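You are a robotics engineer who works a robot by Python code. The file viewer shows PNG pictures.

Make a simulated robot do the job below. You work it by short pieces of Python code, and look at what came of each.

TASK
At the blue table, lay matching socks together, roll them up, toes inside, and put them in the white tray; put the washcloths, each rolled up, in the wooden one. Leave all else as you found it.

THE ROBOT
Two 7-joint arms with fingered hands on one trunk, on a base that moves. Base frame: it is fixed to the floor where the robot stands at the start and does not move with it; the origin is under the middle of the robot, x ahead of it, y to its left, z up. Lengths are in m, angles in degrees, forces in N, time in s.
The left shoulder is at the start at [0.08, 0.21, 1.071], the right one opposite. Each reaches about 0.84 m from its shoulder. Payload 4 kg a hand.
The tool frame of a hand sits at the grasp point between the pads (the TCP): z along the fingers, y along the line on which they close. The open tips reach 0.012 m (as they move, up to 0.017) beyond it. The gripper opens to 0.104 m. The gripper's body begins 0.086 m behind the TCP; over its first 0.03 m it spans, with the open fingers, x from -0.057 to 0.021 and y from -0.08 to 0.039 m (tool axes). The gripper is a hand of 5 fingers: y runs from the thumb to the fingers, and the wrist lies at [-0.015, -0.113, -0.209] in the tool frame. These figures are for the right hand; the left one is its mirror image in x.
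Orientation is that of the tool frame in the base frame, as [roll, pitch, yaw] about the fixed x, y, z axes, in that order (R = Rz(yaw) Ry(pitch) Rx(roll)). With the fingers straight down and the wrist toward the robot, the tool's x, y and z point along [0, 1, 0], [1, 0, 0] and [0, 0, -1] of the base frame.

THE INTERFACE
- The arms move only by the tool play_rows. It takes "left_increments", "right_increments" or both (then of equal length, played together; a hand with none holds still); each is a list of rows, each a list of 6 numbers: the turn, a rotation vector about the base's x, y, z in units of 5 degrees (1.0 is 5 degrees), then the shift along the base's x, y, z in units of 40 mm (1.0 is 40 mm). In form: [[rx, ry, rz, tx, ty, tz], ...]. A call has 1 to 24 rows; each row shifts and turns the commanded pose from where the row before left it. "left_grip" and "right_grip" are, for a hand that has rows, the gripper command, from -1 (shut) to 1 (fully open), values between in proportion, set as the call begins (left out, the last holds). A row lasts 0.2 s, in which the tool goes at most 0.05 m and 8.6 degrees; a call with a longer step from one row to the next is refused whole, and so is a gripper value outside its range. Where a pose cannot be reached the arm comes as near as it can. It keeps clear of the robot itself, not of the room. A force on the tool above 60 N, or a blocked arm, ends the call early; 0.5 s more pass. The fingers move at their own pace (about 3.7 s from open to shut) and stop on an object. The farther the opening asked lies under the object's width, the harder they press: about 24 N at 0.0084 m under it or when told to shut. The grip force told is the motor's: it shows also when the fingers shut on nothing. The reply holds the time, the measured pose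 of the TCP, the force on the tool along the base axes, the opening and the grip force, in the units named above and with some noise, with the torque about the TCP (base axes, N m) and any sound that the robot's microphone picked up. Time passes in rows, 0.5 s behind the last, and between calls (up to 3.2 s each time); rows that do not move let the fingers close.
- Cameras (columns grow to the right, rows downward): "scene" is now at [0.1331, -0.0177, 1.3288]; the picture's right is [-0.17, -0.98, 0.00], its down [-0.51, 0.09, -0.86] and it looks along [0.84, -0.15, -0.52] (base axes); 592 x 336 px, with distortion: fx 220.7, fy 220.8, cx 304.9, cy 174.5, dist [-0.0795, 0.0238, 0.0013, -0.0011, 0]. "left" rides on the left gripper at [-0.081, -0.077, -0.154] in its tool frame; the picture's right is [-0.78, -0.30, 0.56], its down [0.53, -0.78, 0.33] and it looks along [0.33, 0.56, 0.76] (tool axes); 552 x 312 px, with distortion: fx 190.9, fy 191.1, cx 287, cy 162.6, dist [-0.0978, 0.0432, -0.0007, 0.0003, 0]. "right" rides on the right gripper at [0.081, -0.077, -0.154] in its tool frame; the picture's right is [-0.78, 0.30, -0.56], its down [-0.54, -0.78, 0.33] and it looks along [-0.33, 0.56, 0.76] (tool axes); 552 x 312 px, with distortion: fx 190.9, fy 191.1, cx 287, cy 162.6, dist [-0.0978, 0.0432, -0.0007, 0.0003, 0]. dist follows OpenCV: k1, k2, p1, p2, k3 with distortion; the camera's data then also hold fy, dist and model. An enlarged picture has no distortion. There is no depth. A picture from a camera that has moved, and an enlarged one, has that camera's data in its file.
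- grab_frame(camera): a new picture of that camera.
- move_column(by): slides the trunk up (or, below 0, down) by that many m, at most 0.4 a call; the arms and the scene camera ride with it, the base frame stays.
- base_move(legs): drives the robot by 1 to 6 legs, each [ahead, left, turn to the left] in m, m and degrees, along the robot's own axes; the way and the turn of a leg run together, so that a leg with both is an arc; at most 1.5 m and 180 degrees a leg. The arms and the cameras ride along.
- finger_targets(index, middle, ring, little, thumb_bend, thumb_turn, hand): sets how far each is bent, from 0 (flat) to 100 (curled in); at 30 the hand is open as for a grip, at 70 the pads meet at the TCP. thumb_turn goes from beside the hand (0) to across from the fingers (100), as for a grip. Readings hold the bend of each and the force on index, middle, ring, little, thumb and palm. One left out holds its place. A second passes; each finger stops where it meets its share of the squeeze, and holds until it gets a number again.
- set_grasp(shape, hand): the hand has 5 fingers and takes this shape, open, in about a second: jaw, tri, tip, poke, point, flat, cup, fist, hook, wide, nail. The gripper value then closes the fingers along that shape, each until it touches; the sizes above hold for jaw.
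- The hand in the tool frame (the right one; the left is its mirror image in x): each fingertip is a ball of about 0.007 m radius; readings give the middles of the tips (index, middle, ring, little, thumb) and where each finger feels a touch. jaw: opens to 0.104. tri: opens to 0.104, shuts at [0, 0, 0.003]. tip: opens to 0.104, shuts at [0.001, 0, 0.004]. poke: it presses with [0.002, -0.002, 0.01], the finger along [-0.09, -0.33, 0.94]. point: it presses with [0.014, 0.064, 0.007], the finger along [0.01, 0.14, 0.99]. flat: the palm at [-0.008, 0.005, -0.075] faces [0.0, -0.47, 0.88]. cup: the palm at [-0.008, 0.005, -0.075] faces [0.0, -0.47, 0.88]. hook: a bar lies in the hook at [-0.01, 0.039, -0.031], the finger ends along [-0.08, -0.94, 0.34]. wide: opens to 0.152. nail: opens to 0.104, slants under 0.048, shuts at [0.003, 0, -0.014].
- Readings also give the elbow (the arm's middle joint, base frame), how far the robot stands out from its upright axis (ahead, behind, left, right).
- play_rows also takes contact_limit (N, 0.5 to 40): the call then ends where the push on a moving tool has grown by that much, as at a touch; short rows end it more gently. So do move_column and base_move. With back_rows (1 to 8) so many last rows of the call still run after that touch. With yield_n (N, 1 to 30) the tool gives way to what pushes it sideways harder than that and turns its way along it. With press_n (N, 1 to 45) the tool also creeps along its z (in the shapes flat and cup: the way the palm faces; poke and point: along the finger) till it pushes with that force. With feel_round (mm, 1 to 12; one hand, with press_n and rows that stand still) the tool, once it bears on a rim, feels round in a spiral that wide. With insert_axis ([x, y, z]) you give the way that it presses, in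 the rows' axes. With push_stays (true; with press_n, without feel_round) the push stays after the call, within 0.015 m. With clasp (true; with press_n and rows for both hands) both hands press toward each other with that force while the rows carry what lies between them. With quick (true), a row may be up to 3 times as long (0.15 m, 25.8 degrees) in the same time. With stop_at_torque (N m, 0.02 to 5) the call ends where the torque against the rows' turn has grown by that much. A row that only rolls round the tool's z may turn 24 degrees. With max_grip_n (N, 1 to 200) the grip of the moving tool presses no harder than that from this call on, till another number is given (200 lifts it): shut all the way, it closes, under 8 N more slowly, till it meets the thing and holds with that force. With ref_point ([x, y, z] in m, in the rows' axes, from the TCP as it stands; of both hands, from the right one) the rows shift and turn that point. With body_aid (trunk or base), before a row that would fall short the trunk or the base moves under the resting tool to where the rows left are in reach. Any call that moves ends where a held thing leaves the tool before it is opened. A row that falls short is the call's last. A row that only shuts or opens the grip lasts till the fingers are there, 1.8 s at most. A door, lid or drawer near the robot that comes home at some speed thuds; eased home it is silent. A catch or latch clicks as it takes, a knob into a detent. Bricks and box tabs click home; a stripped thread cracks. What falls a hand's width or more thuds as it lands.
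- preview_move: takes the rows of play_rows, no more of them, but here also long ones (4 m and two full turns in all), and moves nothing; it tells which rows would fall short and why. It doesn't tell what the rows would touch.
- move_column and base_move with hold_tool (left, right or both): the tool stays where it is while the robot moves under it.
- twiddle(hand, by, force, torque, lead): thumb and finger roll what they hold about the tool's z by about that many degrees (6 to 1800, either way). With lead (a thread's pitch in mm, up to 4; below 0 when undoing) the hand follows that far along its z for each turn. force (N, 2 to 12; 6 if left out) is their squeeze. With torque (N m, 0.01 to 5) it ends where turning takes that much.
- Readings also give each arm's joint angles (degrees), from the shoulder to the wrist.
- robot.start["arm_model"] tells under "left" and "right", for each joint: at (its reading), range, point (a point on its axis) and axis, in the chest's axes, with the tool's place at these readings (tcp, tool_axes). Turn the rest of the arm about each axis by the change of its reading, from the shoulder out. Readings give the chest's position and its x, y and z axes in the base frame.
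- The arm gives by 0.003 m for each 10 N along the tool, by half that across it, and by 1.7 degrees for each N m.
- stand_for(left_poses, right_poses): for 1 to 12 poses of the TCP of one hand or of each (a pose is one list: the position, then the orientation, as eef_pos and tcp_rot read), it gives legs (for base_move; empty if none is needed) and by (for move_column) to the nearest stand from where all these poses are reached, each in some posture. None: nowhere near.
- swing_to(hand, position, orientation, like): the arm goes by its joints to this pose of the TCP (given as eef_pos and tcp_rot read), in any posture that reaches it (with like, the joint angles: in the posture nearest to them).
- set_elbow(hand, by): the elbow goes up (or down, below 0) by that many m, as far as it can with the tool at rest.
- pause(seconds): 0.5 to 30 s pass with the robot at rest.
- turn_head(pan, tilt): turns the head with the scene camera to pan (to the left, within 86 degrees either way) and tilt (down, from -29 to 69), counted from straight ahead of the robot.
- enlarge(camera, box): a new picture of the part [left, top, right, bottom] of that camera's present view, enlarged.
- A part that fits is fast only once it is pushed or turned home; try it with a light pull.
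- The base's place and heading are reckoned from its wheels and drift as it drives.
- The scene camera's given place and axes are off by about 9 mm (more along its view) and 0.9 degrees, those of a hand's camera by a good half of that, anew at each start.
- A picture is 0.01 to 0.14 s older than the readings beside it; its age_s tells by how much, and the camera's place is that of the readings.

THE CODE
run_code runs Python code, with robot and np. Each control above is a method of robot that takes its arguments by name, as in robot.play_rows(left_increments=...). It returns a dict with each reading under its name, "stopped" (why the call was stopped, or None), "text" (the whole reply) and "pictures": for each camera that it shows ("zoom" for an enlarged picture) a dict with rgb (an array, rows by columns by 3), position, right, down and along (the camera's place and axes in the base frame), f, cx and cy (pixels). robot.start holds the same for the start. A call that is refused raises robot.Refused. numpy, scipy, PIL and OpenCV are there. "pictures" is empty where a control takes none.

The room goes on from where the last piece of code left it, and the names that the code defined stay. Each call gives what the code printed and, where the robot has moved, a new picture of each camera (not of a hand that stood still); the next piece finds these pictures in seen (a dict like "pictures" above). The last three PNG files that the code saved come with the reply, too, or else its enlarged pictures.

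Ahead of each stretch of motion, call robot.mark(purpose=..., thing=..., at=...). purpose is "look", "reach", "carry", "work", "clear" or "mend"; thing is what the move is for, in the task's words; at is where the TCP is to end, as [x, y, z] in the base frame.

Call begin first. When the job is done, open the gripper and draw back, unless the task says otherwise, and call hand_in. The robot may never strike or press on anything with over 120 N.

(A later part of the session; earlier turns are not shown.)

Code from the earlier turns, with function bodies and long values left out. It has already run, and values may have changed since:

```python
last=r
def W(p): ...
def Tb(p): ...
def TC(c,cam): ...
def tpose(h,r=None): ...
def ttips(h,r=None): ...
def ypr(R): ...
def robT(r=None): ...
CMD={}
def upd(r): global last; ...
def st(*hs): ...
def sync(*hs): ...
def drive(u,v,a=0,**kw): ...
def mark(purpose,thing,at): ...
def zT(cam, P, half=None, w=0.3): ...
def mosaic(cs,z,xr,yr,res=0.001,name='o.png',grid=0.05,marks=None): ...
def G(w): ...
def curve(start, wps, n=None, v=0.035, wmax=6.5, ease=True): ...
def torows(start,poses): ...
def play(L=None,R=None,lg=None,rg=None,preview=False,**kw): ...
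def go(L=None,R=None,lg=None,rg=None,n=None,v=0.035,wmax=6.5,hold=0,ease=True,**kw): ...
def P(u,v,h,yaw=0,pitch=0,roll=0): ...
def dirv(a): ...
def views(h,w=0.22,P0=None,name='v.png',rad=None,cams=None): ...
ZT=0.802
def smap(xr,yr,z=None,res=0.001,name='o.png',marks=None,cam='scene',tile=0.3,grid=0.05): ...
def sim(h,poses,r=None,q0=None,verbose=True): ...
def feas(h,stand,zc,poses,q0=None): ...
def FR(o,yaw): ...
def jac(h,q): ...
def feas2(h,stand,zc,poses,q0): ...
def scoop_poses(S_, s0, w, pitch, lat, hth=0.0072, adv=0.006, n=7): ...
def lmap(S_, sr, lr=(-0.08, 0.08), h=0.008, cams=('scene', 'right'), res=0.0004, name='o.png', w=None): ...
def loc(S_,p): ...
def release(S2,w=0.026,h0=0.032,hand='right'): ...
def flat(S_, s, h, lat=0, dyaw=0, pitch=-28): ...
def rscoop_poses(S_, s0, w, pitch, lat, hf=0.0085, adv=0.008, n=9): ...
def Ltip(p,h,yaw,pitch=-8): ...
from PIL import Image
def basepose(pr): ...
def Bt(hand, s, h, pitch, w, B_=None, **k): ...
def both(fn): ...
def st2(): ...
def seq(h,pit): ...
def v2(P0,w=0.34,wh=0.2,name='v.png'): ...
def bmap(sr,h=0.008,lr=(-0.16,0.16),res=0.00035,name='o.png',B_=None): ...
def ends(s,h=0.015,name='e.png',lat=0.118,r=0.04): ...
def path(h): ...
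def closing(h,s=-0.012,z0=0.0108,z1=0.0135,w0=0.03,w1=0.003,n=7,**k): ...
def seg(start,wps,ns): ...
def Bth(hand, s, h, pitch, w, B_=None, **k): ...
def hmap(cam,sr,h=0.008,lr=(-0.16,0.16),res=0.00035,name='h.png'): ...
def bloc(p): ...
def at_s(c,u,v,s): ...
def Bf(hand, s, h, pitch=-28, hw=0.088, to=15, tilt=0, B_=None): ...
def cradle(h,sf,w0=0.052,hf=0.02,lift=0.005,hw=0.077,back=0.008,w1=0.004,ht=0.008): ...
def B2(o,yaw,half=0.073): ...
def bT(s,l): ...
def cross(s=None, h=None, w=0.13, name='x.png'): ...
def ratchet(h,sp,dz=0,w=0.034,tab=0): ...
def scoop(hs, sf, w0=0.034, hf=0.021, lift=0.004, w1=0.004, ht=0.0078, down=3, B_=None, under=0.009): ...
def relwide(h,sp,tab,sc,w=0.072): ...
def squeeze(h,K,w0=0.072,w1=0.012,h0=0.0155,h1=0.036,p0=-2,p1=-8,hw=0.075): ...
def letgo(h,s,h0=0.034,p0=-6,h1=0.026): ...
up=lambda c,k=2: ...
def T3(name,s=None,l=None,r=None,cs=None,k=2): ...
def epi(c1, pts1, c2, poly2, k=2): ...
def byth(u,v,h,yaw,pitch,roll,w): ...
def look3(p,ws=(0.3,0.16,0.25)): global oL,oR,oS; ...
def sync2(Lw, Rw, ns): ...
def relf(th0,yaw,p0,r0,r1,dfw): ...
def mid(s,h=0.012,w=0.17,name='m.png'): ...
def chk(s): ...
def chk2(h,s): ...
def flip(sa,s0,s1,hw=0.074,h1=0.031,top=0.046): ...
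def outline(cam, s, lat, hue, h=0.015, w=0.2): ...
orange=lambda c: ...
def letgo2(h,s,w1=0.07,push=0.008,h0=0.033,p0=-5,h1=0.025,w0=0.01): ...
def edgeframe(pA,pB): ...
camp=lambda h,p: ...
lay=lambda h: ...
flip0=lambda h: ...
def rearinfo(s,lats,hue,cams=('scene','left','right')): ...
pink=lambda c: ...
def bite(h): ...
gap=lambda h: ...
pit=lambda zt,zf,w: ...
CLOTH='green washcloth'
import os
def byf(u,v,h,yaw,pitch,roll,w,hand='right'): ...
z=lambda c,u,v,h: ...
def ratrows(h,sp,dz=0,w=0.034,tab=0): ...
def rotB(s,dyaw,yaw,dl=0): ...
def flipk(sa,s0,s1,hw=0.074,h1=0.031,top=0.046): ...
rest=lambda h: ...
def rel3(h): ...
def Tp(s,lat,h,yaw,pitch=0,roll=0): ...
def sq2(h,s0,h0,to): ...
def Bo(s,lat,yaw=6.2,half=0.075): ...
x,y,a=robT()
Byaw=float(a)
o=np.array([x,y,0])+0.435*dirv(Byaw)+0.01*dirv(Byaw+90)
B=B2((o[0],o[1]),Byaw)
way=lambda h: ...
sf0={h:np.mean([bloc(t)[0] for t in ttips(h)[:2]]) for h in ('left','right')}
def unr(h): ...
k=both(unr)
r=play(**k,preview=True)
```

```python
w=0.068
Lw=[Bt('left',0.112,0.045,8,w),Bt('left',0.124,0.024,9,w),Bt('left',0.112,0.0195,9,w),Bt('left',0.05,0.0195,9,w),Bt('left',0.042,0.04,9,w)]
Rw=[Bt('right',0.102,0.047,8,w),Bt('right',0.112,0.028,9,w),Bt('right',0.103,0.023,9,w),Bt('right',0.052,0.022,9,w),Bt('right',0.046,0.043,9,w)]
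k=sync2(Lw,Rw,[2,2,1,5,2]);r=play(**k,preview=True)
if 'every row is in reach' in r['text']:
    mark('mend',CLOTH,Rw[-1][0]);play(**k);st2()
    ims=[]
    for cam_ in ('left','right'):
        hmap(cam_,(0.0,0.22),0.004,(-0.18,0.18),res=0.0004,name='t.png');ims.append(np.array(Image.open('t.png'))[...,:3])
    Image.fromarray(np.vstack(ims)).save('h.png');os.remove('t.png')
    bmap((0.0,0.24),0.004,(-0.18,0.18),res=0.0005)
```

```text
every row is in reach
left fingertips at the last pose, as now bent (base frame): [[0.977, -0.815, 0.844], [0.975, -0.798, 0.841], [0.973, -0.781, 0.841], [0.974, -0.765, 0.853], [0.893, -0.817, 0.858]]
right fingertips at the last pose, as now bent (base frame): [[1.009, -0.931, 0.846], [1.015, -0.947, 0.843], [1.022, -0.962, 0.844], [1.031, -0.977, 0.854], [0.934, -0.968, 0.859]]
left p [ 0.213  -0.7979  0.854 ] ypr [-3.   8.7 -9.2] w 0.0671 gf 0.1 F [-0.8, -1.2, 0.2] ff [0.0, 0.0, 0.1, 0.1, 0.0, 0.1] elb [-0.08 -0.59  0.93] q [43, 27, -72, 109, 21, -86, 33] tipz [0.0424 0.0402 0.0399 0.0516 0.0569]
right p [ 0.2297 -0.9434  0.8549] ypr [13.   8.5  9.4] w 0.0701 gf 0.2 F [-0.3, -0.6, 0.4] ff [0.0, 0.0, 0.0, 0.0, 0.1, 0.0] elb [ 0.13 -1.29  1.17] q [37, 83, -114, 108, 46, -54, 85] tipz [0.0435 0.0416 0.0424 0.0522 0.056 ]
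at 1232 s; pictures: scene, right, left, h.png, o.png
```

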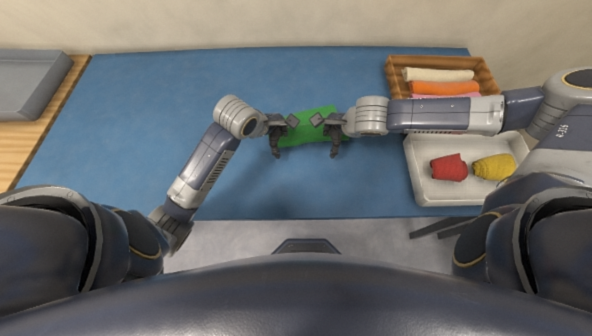

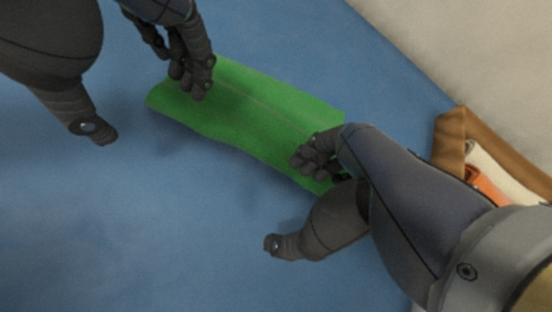

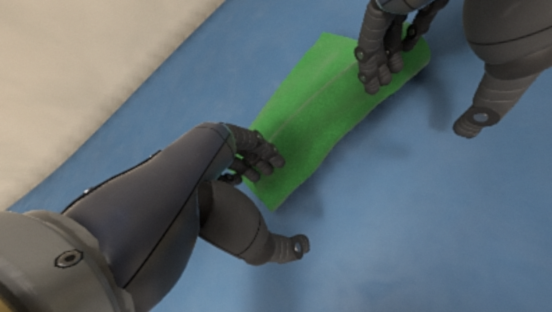

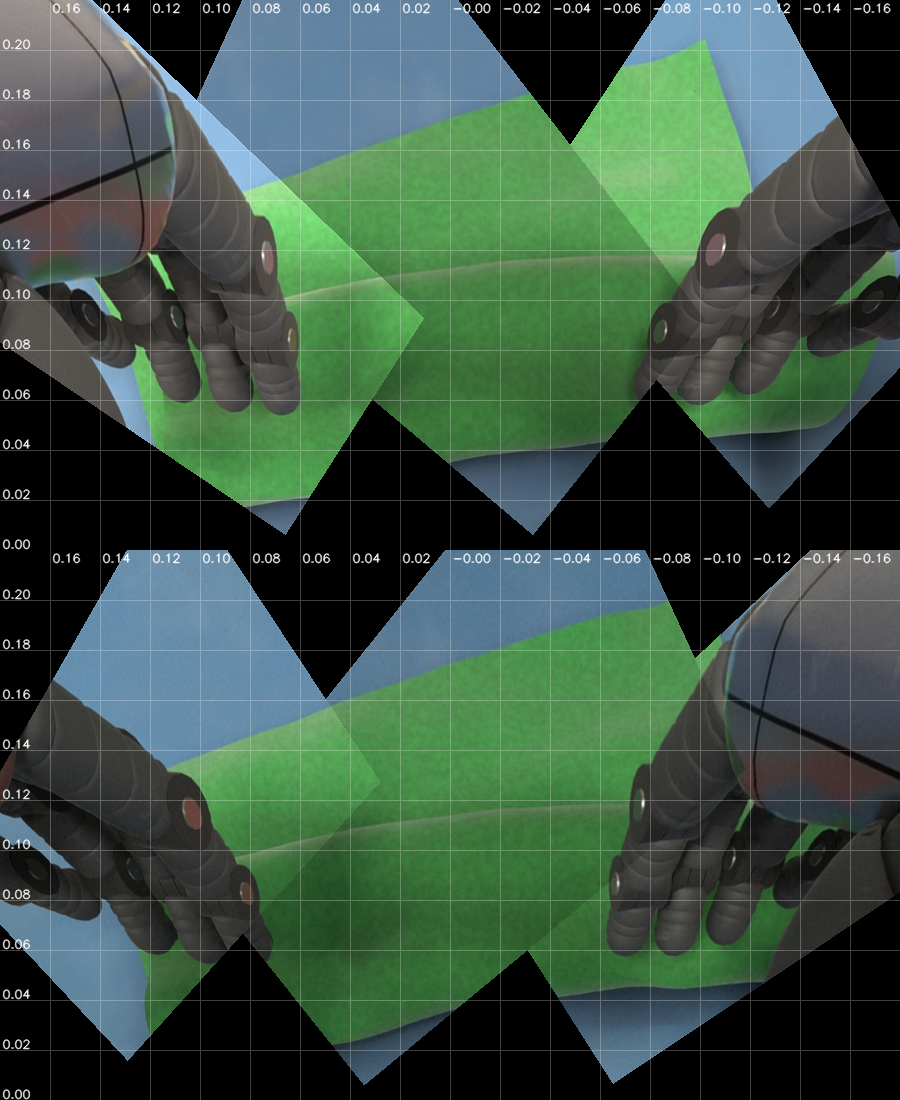

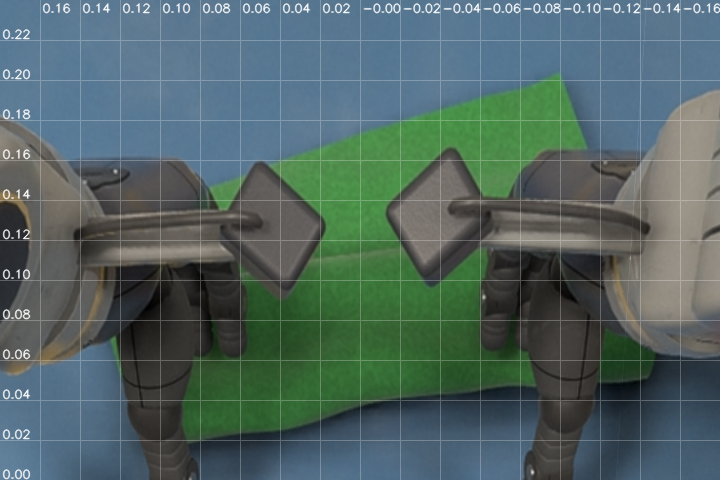

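```python
def bpt(s,lat,h=0.004):
    return (B('left',s,h)[0]+B('right',s,h)[0])/2+lat*dirv(Byaw+90)
C,yw=edgeframe(bpt(0.204,-0.101),bpt(0.122,0.14))
kw={'left':dict(to=14),'right':dict(to=6)}
Lw=[Bt('left',-0.045,0.055,6,0.04,C,**kw['left']),Bt('left',-0.014,0.04,4,0.008,C,**kw['left'])]
Rw=[Bt('right',-0.06,0.058,4,0.05,C,**kw['right']),Bt('right',-0.014,0.04,-1,0.027,C,**kw['right'])]
k=sync2(Lw,Rw,[6,5]);r=play(**k,preview=True)
camp=lambda h,p:p[0]+p[1]@np.array([-0.081 if h=='left' else 0.081,-0.077,-0.154])
print([round(np.linalg.norm(camp('left',a_)-camp('right',b_)),3) for a_,b_ in zip(k['L'],k['R'])],np.linalg.norm(camp('left',C('left',0,0))-camp('right',C('right',0,0))))
if 'every row is in reach' in r['text']:
    mark('mend',CLOTH,Rw[-1][0]);play(**k,lg=G(0.008),rg=G(0.027));st2()
    Bk=B;B=C;ims=[]
    for cam_ in ('left','right'):
        hmap(cam_,(-0.12,0.04),0.004,(-0.17,0.17),res=0.00035,name='t.png');ims.append(np.array(Image.open('t.png'))[...,:3])
    Image.fromarray(np.vstack(ims)).save('h.png');os.remove('t.png')
    bmap((-0.16,0.05),0.004,(-0.18,0.18),res=0.0005)
    for h in ('left','right'): print([np.round(bloc(t),4) for t in ttips(h)])
    B=Bk
```

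```text
[ 0.3784 -0.8354  0.806 ] 23.990818653543897
every row is in reach
left fingertips at the last pose, as now bent (base frame): [[1.086, -0.771, 0.842], [1.08, -0.755, 0.839], [1.075, -0.738, 0.84], [1.071, -0.723, 0.851], [1.004, -0.792, 0.848]]
right fingertips at the last pose, as now bent (base frame): [[1.143, -0.874, 0.843], [1.153, -0.888, 0.841], [1.163, -0.9, 0.843], [1.175, -0.912, 0.854], [1.08, -0.932, 0.841]]
[np.float64(0.053), np.float64(0.053), np.float64(0.055), np.float64(0.056), np.float64(0.057), np.float64(0.059), np.float64(0.058), np.float64(0.058), np.float64(0.058), np.float64(0.057), np.float64(0.057)] 0.051357647078469036
left p [ 0.3261 -0.7797  0.8471] ypr [ 9.9  4.  -8.5] w 0.0085 gf 0.0 F [-0.9, -1.9, 2.1] ff [0.0, 0.0, 0.1, 0.0, 0.1, 0.0] elb [-0.01 -0.59  0.96] q [28, 39, -62, 89, 18, -77, 46] tipz [0.0412 0.0408 0.04   0.0498 0.0425]
right p [ 0.3759 -0.917   0.8448] ypr [30.2 -1.1  7.2] w 0.0276 gf 0.1 F [0.1, -0.4, 1.9] ff [0.0, 0.0, 0.1, 0.0, 0.1, 0.0] elb [ 0.15 -1.25  1.17] q [28, 84, -114, 77, 67, -29, 44] tipz [0.0397 0.0377 0.0392 0.0504 0.0394]
[array([-0.016 ,  0.0629,  0.0412]), array([-0.0125,  0.0797,  0.0408]), array([-0.0081,  0.0953,  0.04  ]), array([-0.0005,  0.1122,  0.0498]), array([-0.0369,  0.0744,  0.0425])]
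[array([-0.0165, -0.0645,  0.0397]), array([-0.0128, -0.0812,  0.0377]), array([-0.0121, -0.0982,  0.0392]), array([-0.0088, -0.1136,  0.0504]), array([-0.0568, -0.0756,  0.0394])]
at 1234 s; pictures: scene, right, left, h.png, o.png
```

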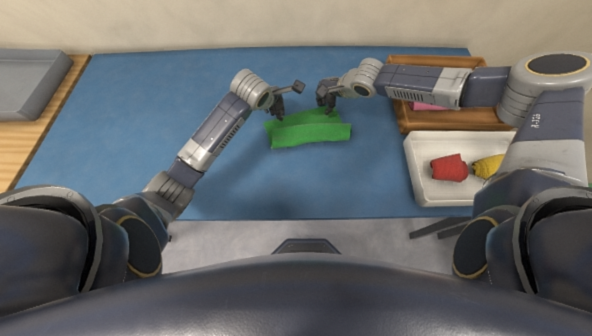

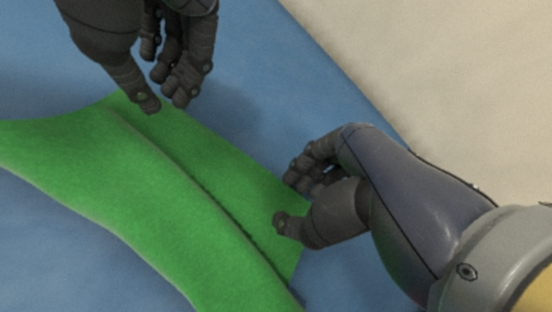

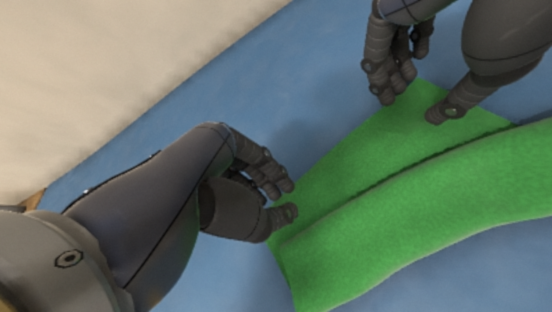

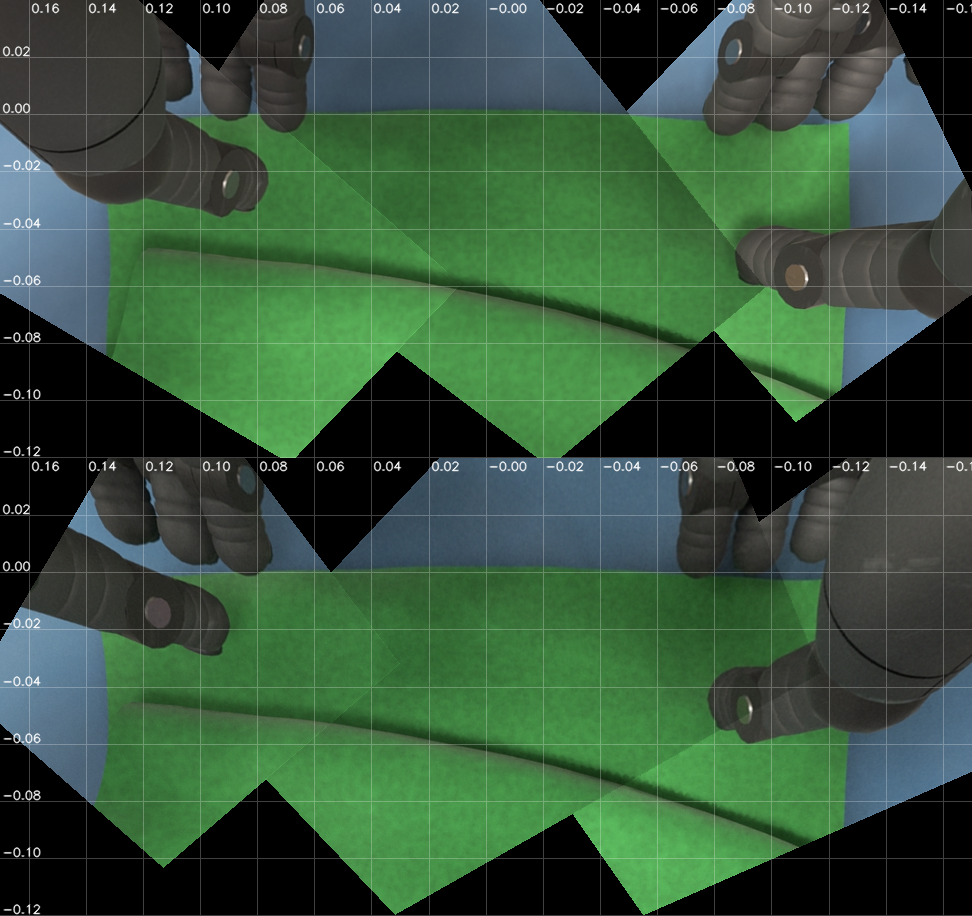

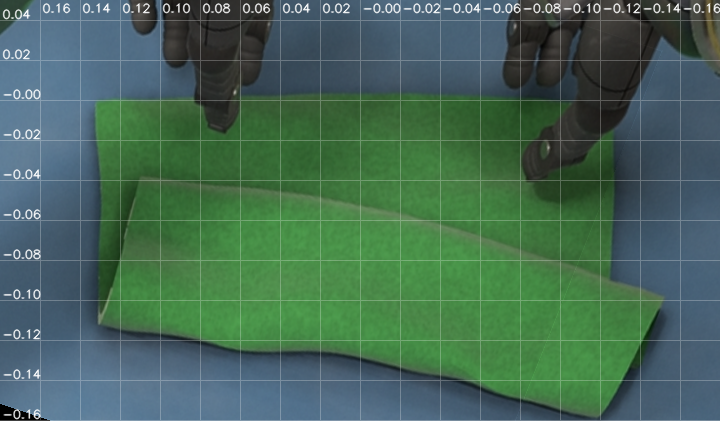

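```python
k=sync2([Bt('left',-0.0145,0.02,6,0.008,C,**kw['left']),Bt('left',-0.0145,0.007,7,0.008,C,**kw['left'])],
        [Bt('right',-0.0155,0.02,-2,0.027,C,**kw['right']),Bt('right',-0.0155,0.0072,-2,0.027,C,**kw['right'])],[2,2])
mark('mend',CLOTH,k['R'][-1][0]);play(**k)
rows=[Bt('left',-0.0145,0.0068,p,min(0.028,0.008+0.0056*(i+0.9)),C,**kw['left']) for i,p in enumerate((6.5,6,5,4,1,-2))]
play(L=rows,lg=G(0.028));st2();cross(w=0.14)
Bk=B;B=C
for h in ('left','right'): print([np.round(bloc(t),4) for t in ttips(h)])
hmap('right',(-0.12,0.04),0.004,(-0.17,0.17),res=0.00035);B=Bk
```

```text
left p [ 0.3161 -0.7848  0.8138] ypr [10.1 -2.3 -6.2] w 0.0258 gf 2.3 F [0.1, 0.4, 0.8] ff [0.0, 0.0, 0.1, 0.0, 0.0, 0.1] elb [-0.05 -0.6   0.94] q [31, 31, -67, 90, 5, -70, 48] tipz [0.0104 0.0084 0.0093 0.0193 0.0089]
right p [ 0.3745 -0.9183  0.8153] ypr [29.7 -1.9  6.9] w 0.027 gf 0.1 F [-2.9, -2.2, 8.1] ff [0.0, 0.0, 0.0, 0.0, 0.0, 0.0] elb [ 0.15 -1.25  1.15] q [27, 80, -116, 74, 61, -27, 47] tipz [0.0105 0.0078 0.0104 0.0215 0.009 ]
[array([-0.0223,  0.0616,  0.0104]), array([-0.0105,  0.0759,  0.0084]), array([-0.0122,  0.0944,  0.0093]), array([-0.007 ,  0.1094,  0.0193]), array([-0.0492,  0.0746,  0.0089])]
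[array([-0.0182, -0.0653,  0.0105]), array([-0.0153, -0.0826,  0.0078]), array([-0.0139, -0.0987,  0.0104]), array([-0.0111, -0.1145,  0.0215]), array([-0.0589, -0.0756,  0.009 ])]
at 1237 s; pictures: scene, right, left, x.png, h.png
```

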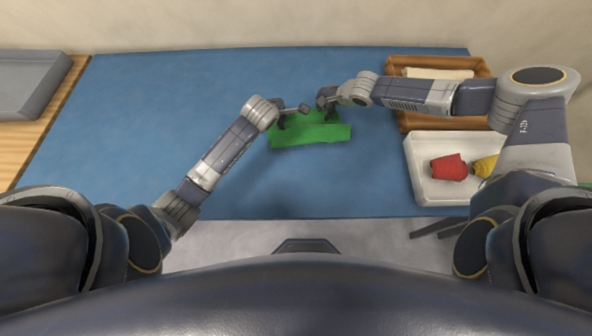

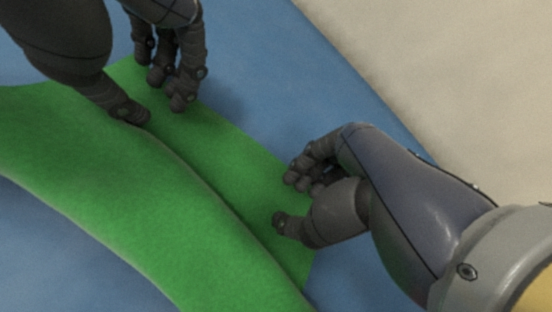

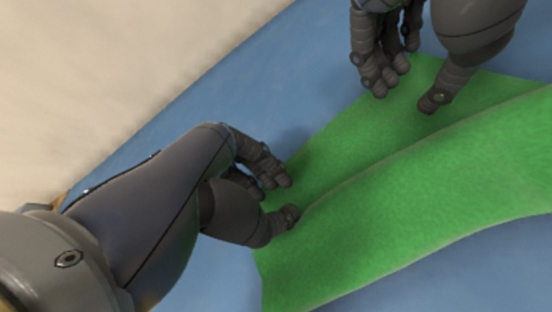

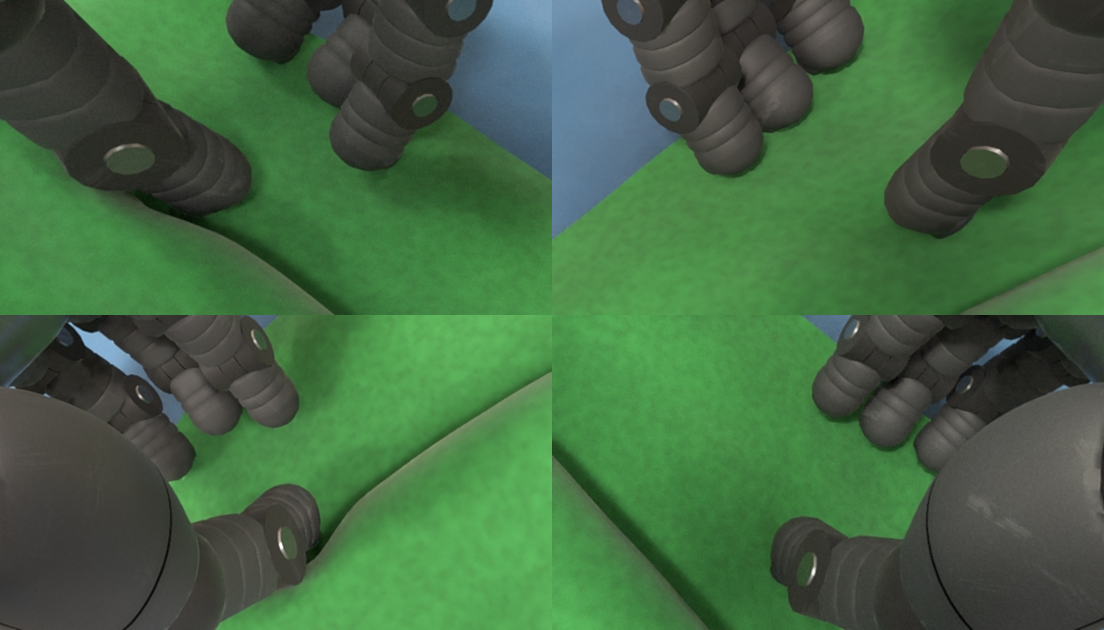

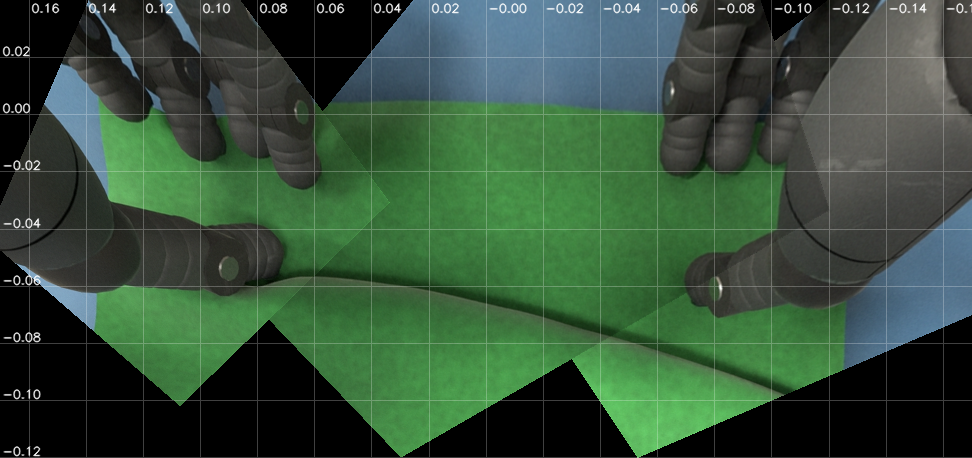

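```python
rows=[Bt('left',-0.0135,z,-2,0.028,C,**kw['left']) for z in (0.0108,0.0112,0.0108,0.0068)]
play(L=rows);Bk=B;B=C;t=[np.round(bloc(t),4) for t in ttips('left')];B=Bk;print(t)
if t[4][0]<-0.053:
    mark('work',CLOTH,B('right',0.212,0.255)[0])
    play(**both(lambda h:[CMD[h]]*7),lg=-1,rg=-1,max_grip_n=9)
st2();print(gap('left'),gap('right'));cross(w=0.13)
```

```text
[array([-0.0198,  0.0617,  0.0108]), array([-0.009 ,  0.0763,  0.0078]), array([-0.0133,  0.0943,  0.01  ]), array([-0.0073,  0.11  ,  0.0199]), array([-0.0517,  0.0755,  0.0097])]
left p [ 0.3171 -0.7841  0.8142] ypr [10.1 -2.3 -6.3] w 0.0252 gf 1.0 F [0.2, 0.0, 2.8] ff [0.1, 0.0, 0.0, 0.0, 0.0, 0.0] elb [-0.05 -0.6   0.94] q [31, 31, -68, 90, 5, -69, 48] tipz [0.0108 0.0078 0.01   0.0199 0.0097]
right p [ 0.3744 -0.9178  0.8154] ypr [29.7 -2.   6.9] w 0.0277 gf 0.1 F [-2.6, -0.8, 6.6] ff [0.0, 0.0, 0.0, 0.0, 0.1, 0.1] elb [ 0.15 -1.25  1.15] q [27, 79, -116, 74, 60, -27, 48] tipz [0.0106 0.0086 0.0106 0.0216 0.0096]
0.0377 0.040600000000000004
at 1239 s; pictures: scene, x.png
```

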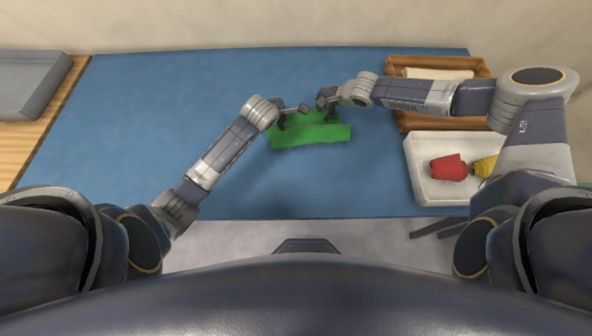

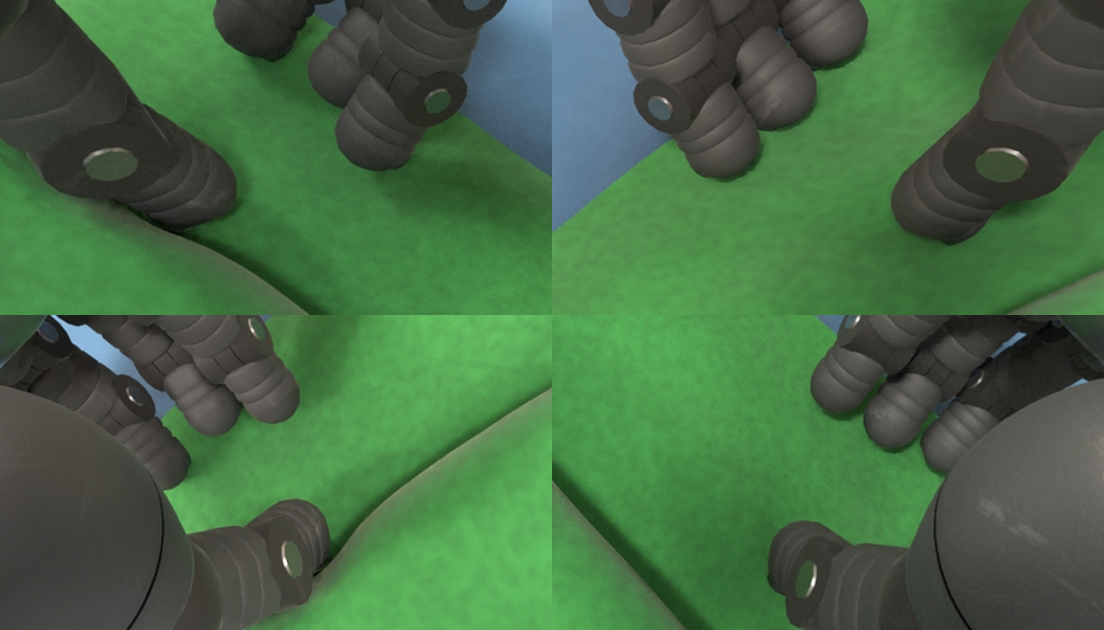

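```python
mark('work',CLOTH,B('right',0.212,0.255)[0])
play(**both(lambda h:[CMD[h]]*7),lg=-1,rg=-1,max_grip_n=9)
st2();print(gap('left'),gap('right'));cross(w=0.13)
for h in ('left','right'): print(bite(h))
```

```text
left p [ 0.3169 -0.7842  0.8136] ypr [10.1 -2.2 -6.3] w 0.0155 gf 9.2 F [1.1, -0.8, 2.8] ff [0.0, 0.0, 0.1, 0.0, 0.0, 0.1] elb [-0.05 -0.6   0.94] q [31, 31, -68, 90, 5, -69, 48] tipz [0.0103 0.008  0.0087 0.02   0.0115]
right p [ 0.3752 -0.9174  0.8161] ypr [29.7 -2.3  7. ] w 0.0 gf 8.8 F [-0.6, -0.7, 8.7] ff [0.0, 0.0, 0.0, 0.1, 0.0, 0.0] elb [ 0.15 -1.25  1.15] q [27, 79, -116, 74, 60, -26, 48] tipz [0.0112 0.0086 0.0104 0.0219 0.0096]
0.0173 0.014450000000000001
[[-0.0049  0.0099  0.0022]
 [ 0.0111  0.0177  0.0031]
 [ 0.0285  0.011   0.0002]
 [ 0.0426  0.0135 -0.0126]
 [-0.0014 -0.0035  0.0001]]
[[ 0.0069  0.0033  0.0039]
 [-0.0106  0.0028  0.0044]
 [-0.0273 -0.0003  0.0004]
 [-0.0427  0.0026 -0.013 ]
 [ 0.0007 -0.0114  0.0042]]
at 1242 s; pictures: scene, right, left, x.png
```

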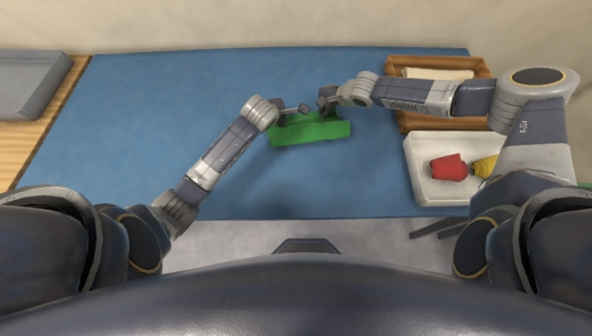

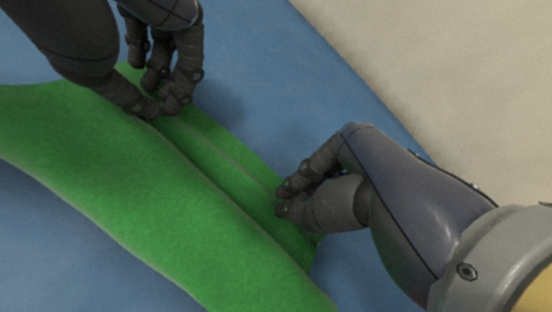

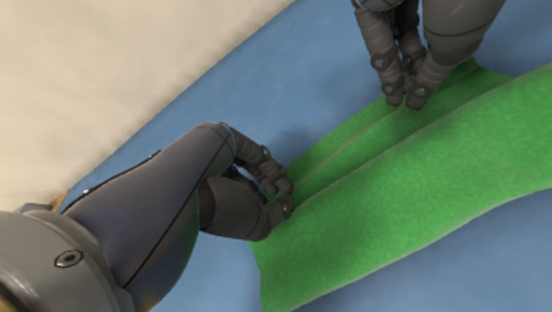

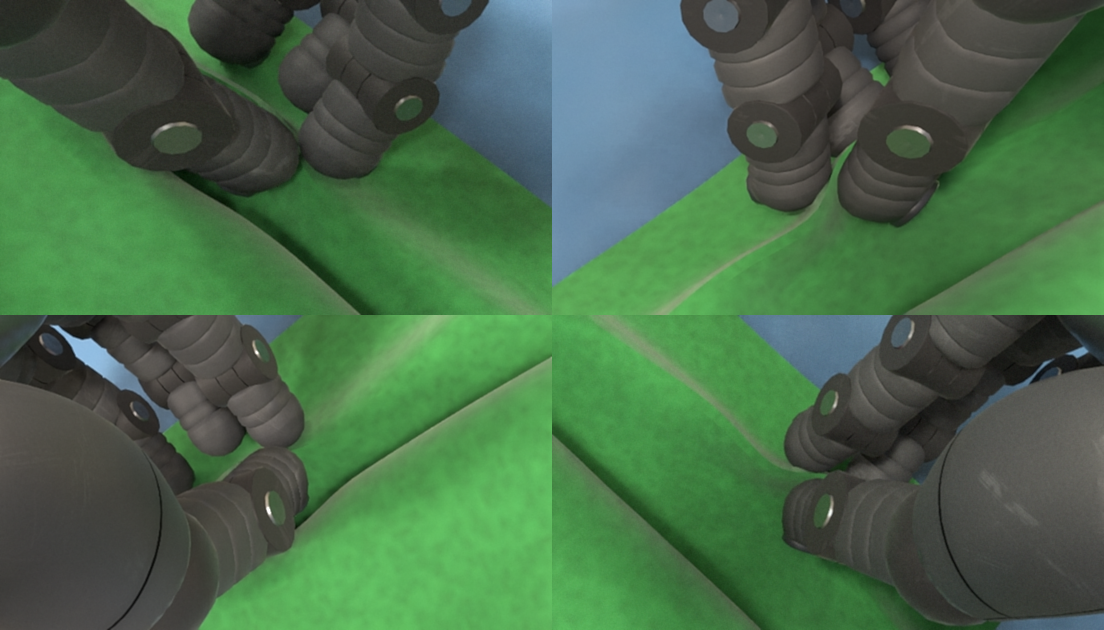

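```python
cross(w=0.06,name='x0.png')
Bk=B;B=C
for h in ('left','right'): print([np.round(bloc(t),4) for t in ttips(h)])
hmap('right',(-0.12,0.04),0.004,(-0.17,0.17),res=0.00035);bmap((-0.16,0.05),0.004,(-0.18,0.18),res=0.0005);B=Bk
print(last['left_bend'],last['right_bend'])
```

```text
[array([-0.027 ,  0.0644,  0.0103]), array([-0.0155,  0.0779,  0.008 ]), array([-0.0178,  0.0966,  0.0087]), array([-0.0121,  0.1111,  0.02  ]), array([-0.0391,  0.0713,  0.0115])]
[array([-0.0336, -0.066 ,  0.0112]), array([-0.0323, -0.0833,  0.0086]), array([-0.0337, -0.1006,  0.0104]), array([-0.0296, -0.1172,  0.0219]), array([-0.0476, -0.0736,  0.0096])]
[70.0, 62.0, 67.0, 67.0, 65.0, 100.0] [68.0, 71.0, 72.0, 72.0, 70.0, 100.0]
at 1242 s; pictures: x0.png, h.png, o.png
```

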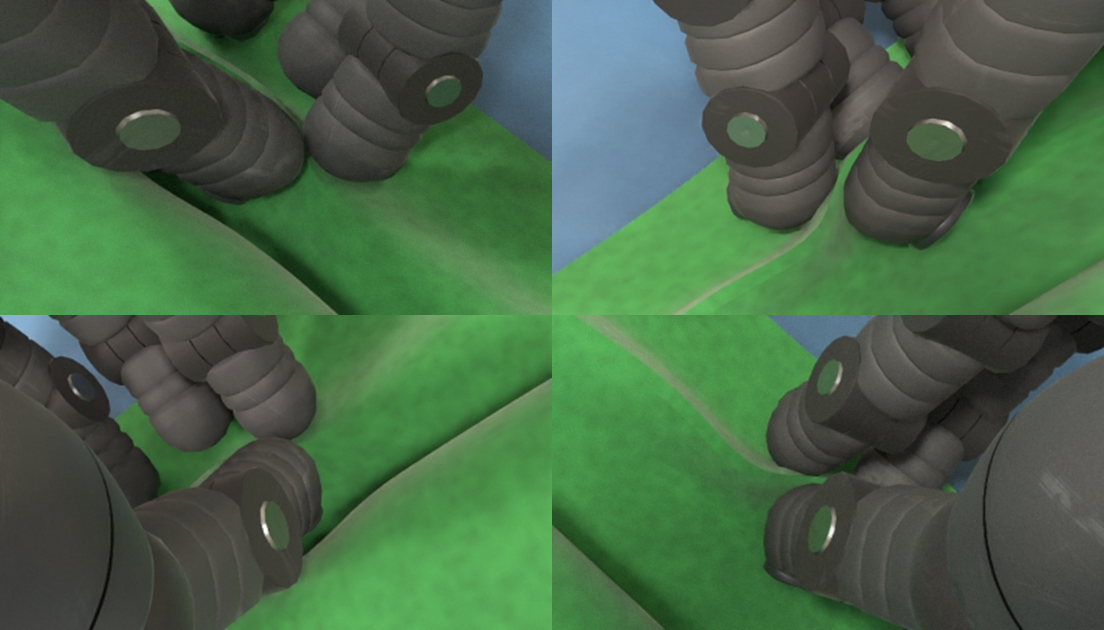

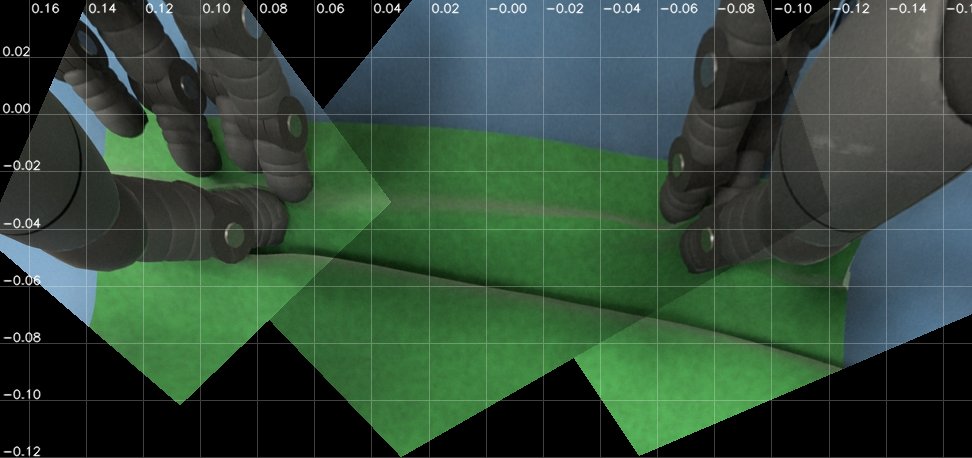

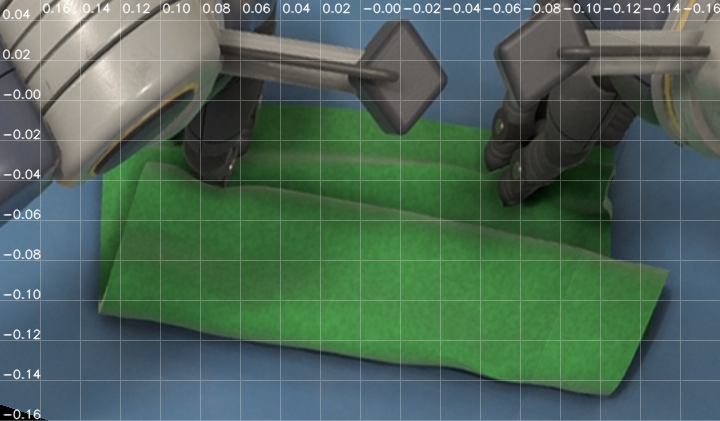

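```python
mark('mend',CLOTH,CMD['right'][0])
w=0.033;Lr=[];Rr=[]
for i in range(1,9):
    wl=min(w,0.010+0.0056*(i-0.3));wr=min(w,0.0056*(i-0.3))
    Lr.append(Bt('left',-0.019,0.009,min(1.5,-2+2*i),wl,C,**kw['left']))
    Rr.append(Bt('right',-0.04+(wr+0.015)/2,0.009,-2,wr,C,**kw['right']))
play(L=Lr,R=Rr,lg=G(w),rg=G(w),max_grip_n=20);st2()
Bk=B;B=C
for h in ('left','right'): print([np.round(bloc(t),4) for t in ttips(h)])
ims=[]
for cam_ in ('left','right'):
    hmap(cam_,(-0.12,0.04),0.004,(-0.17,0.17),res=0.00035,name='t.png');ims.append(np.array(Image.open('t.png'))[...,:3])
Image.fromarray(np.vstack(ims)).save('h.png');os.remove('t.png');B=Bk;cross(w=0.14)
```

```text
left p [ 0.3099 -0.7877  0.8169] ypr [10.1  1.2 -7.3] w 0.0339 gf 0.1 F [0.7, -0.4, 0.0] ff [0.0, 0.0, 0.0, 0.1, 0.1, 0.0] elb [-0.04 -0.6   0.94] q [30, 32, -67, 90, 9, -72, 48] tipz [0.0115 0.0088 0.0107 0.021  0.0123]
right p [ 0.3711 -0.9198  0.8149] ypr [29.8 -2.1  6.9] w 0.021 gf 2.4 F [-0.1, 0.0, 4.0] ff [0.1, 0.0, 0.1, 0.1, 0.0, 0.0] elb [ 0.15 -1.25  1.15] q [28, 79, -115, 76, 59, -27, 48] tipz [0.0118 0.0089 0.0085 0.0203 0.0116]
[array([-0.0223,  0.0595,  0.0115]), array([-0.0173,  0.0759,  0.0088]), array([-0.0136,  0.0932,  0.0107]), array([-0.0061,  0.1073,  0.021 ]), array([-0.0668,  0.0761,  0.0123])]
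[array([-0.0239, -0.0663,  0.0118]), array([-0.0209, -0.0822,  0.0089]), array([-0.0223, -0.0991,  0.0085]), array([-0.0187, -0.116 ,  0.0203]), array([-0.0509, -0.0746,  0.0116])]
at 1244 s; pictures: scene, right, left, h.png, x.png
```

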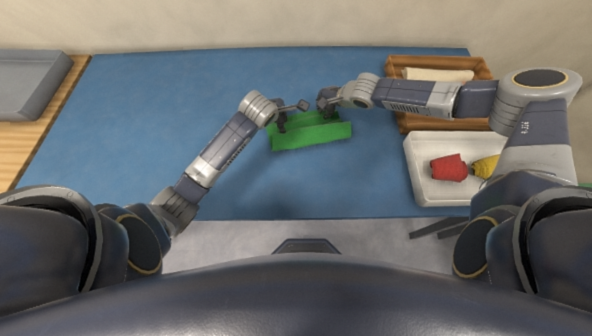

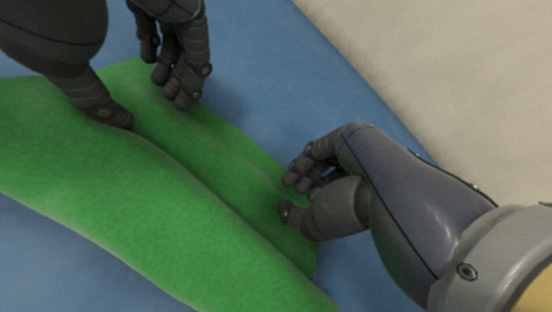

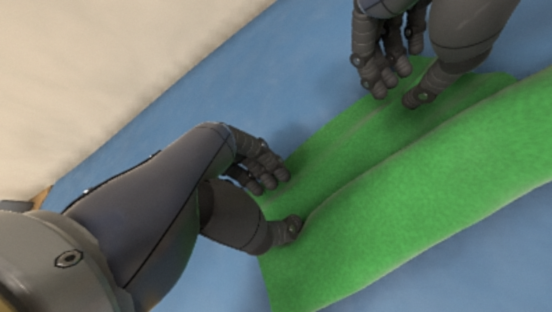

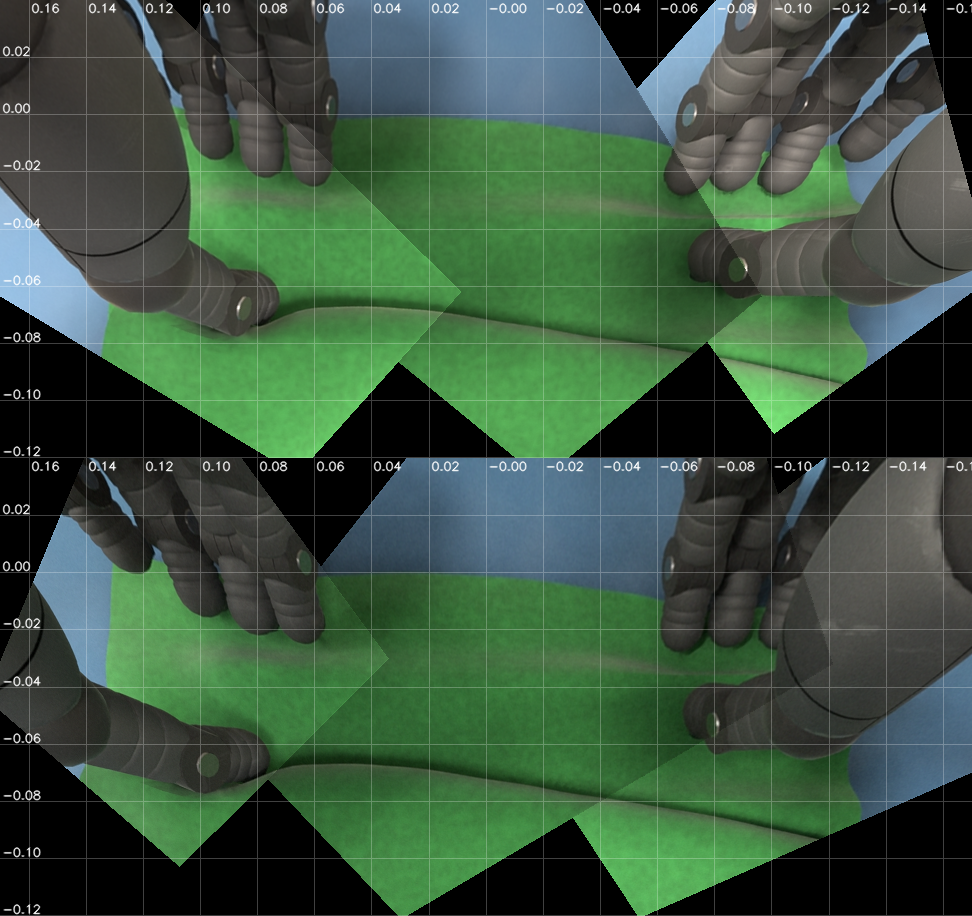

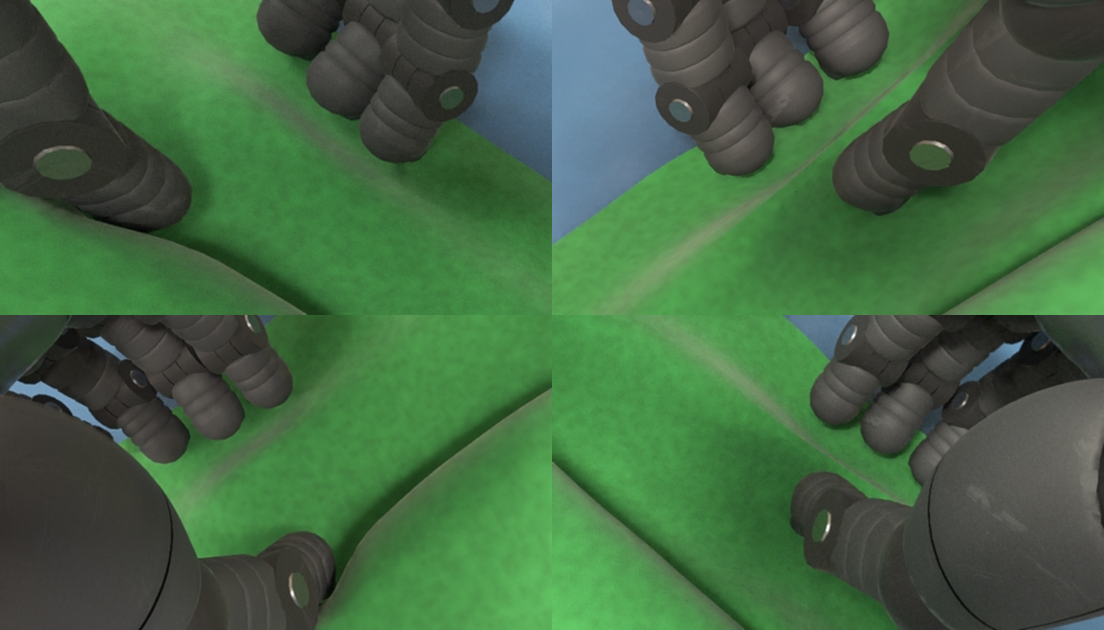

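```python
Rr=[Bt('right',-0.0235,z,-2,0.029,C,**kw['right']) for z in (0.014,0.016,0.016,0.012,0.0078)]
Lr=[Bt('left',-0.0185,z,p,0.033,C,**kw['left']) for z,p in ((0.009,1),(0.009,0),(0.0086,-1),(0.008,-2),(0.0074,-3))]
play(L=Lr,R=Rr,rg=G(0.029));st2()
Bk=B;B=C;t={h:[np.round(bloc(t),4) for t in ttips(h)] for h in ('left','right')};B=Bk;print(t)
if t['right'][4][0]<-0.063:
    mark('work',CLOTH,B('right',0.212,0.255)[0])
    play(**both(lambda h:[CMD[h]]*8),lg=-1,rg=-1,max_grip_n=11)
    st2();print(gap('left'),gap('right'))
    for h in ('left','right'): print(bite(h))
cross(w=0.1)
```

```text
left p [ 0.3097 -0.7878  0.8145] ypr [10.  -2.8 -6. ] w 0.034 gf 0.0 F [1.3, 0.3, 2.8] ff [0.0, 0.1, 0.0, 0.1, 0.0, 0.0] elb [-0.05 -0.6   0.94] q [32, 30, -69, 92, 3, -70, 49] tipz [0.0106 0.0083 0.0106 0.0215 0.0082]
right p [ 0.3664 -0.9221  0.8152] ypr [29.8 -2.1  6.9] w 0.0281 gf 0.0 F [-1.4, -0.2, 6.9] ff [0.0, 0.1, 0.1, 0.1, 0.0, 0.0] elb [ 0.15 -1.25  1.15] q [29, 79, -115, 77, 58, -28, 49] tipz [0.0109 0.0081 0.0115 0.0207 0.0095]
{'left': [array([-0.0224,  0.0595,  0.0106]), array([-0.0172,  0.0759,  0.0083]), array([-0.0136,  0.0932,  0.0106]), array([-0.0068,  0.1072,  0.0215]), array([-0.0667,  0.0762,  0.0082])], 'right': [array([-0.0258, -0.0659,  0.0109]), array([-0.0241, -0.0823,  0.0081]), array([-0.0218, -0.0986,  0.0115]), array([-0.0184, -0.116 ,  0.0207]), array([-0.0676, -0.0764,  0.0095])]}
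left p [ 0.3097 -0.788   0.8154] ypr [ 9.9 -2.8 -6. ] w 0.0 gf 10.8 F [0.5, -1.0, 3.9] ff [0.0, 0.0, 0.1, 0.0, 0.0, 0.0] elb [-0.05 -0.6   0.94] q [32, 30, -69, 92, 3, -70, 49] tipz [0.0096 0.0086 0.0095 0.0212 0.0093]
right p [ 0.366  -0.9209  0.8163] ypr [29.8 -2.2  7. ] w 0.0 gf 11.5 F [-0.3, 2.0, 6.7] ff [0.0, 0.1, 0.0, 0.0, 0.0, 0.0] elb [ 0.15 -1.25  1.15] q [29, 79, -115, 77, 58, -28, 49] tipz [0.0108 0.0097 0.011  0.021  0.0103]
0.016050000000000002 0.012549999999999999
[[-0.0057  0.0061  0.0047]
 [ 0.0111  0.005   0.0039]
 [ 0.0277 -0.      0.001 ]
 [ 0.042   0.0017 -0.0122]
 [-0.001  -0.0105  0.0037]]
[[ 0.0068  0.0039  0.0045]
 [-0.0125  0.0028  0.0032]
 [-0.0273 -0.0003  0.    ]
 [-0.0425  0.002  -0.0119]
 [ 0.0008 -0.0092  0.0038]]
at 1249 s; pictures: scene, right, left, x.png
```

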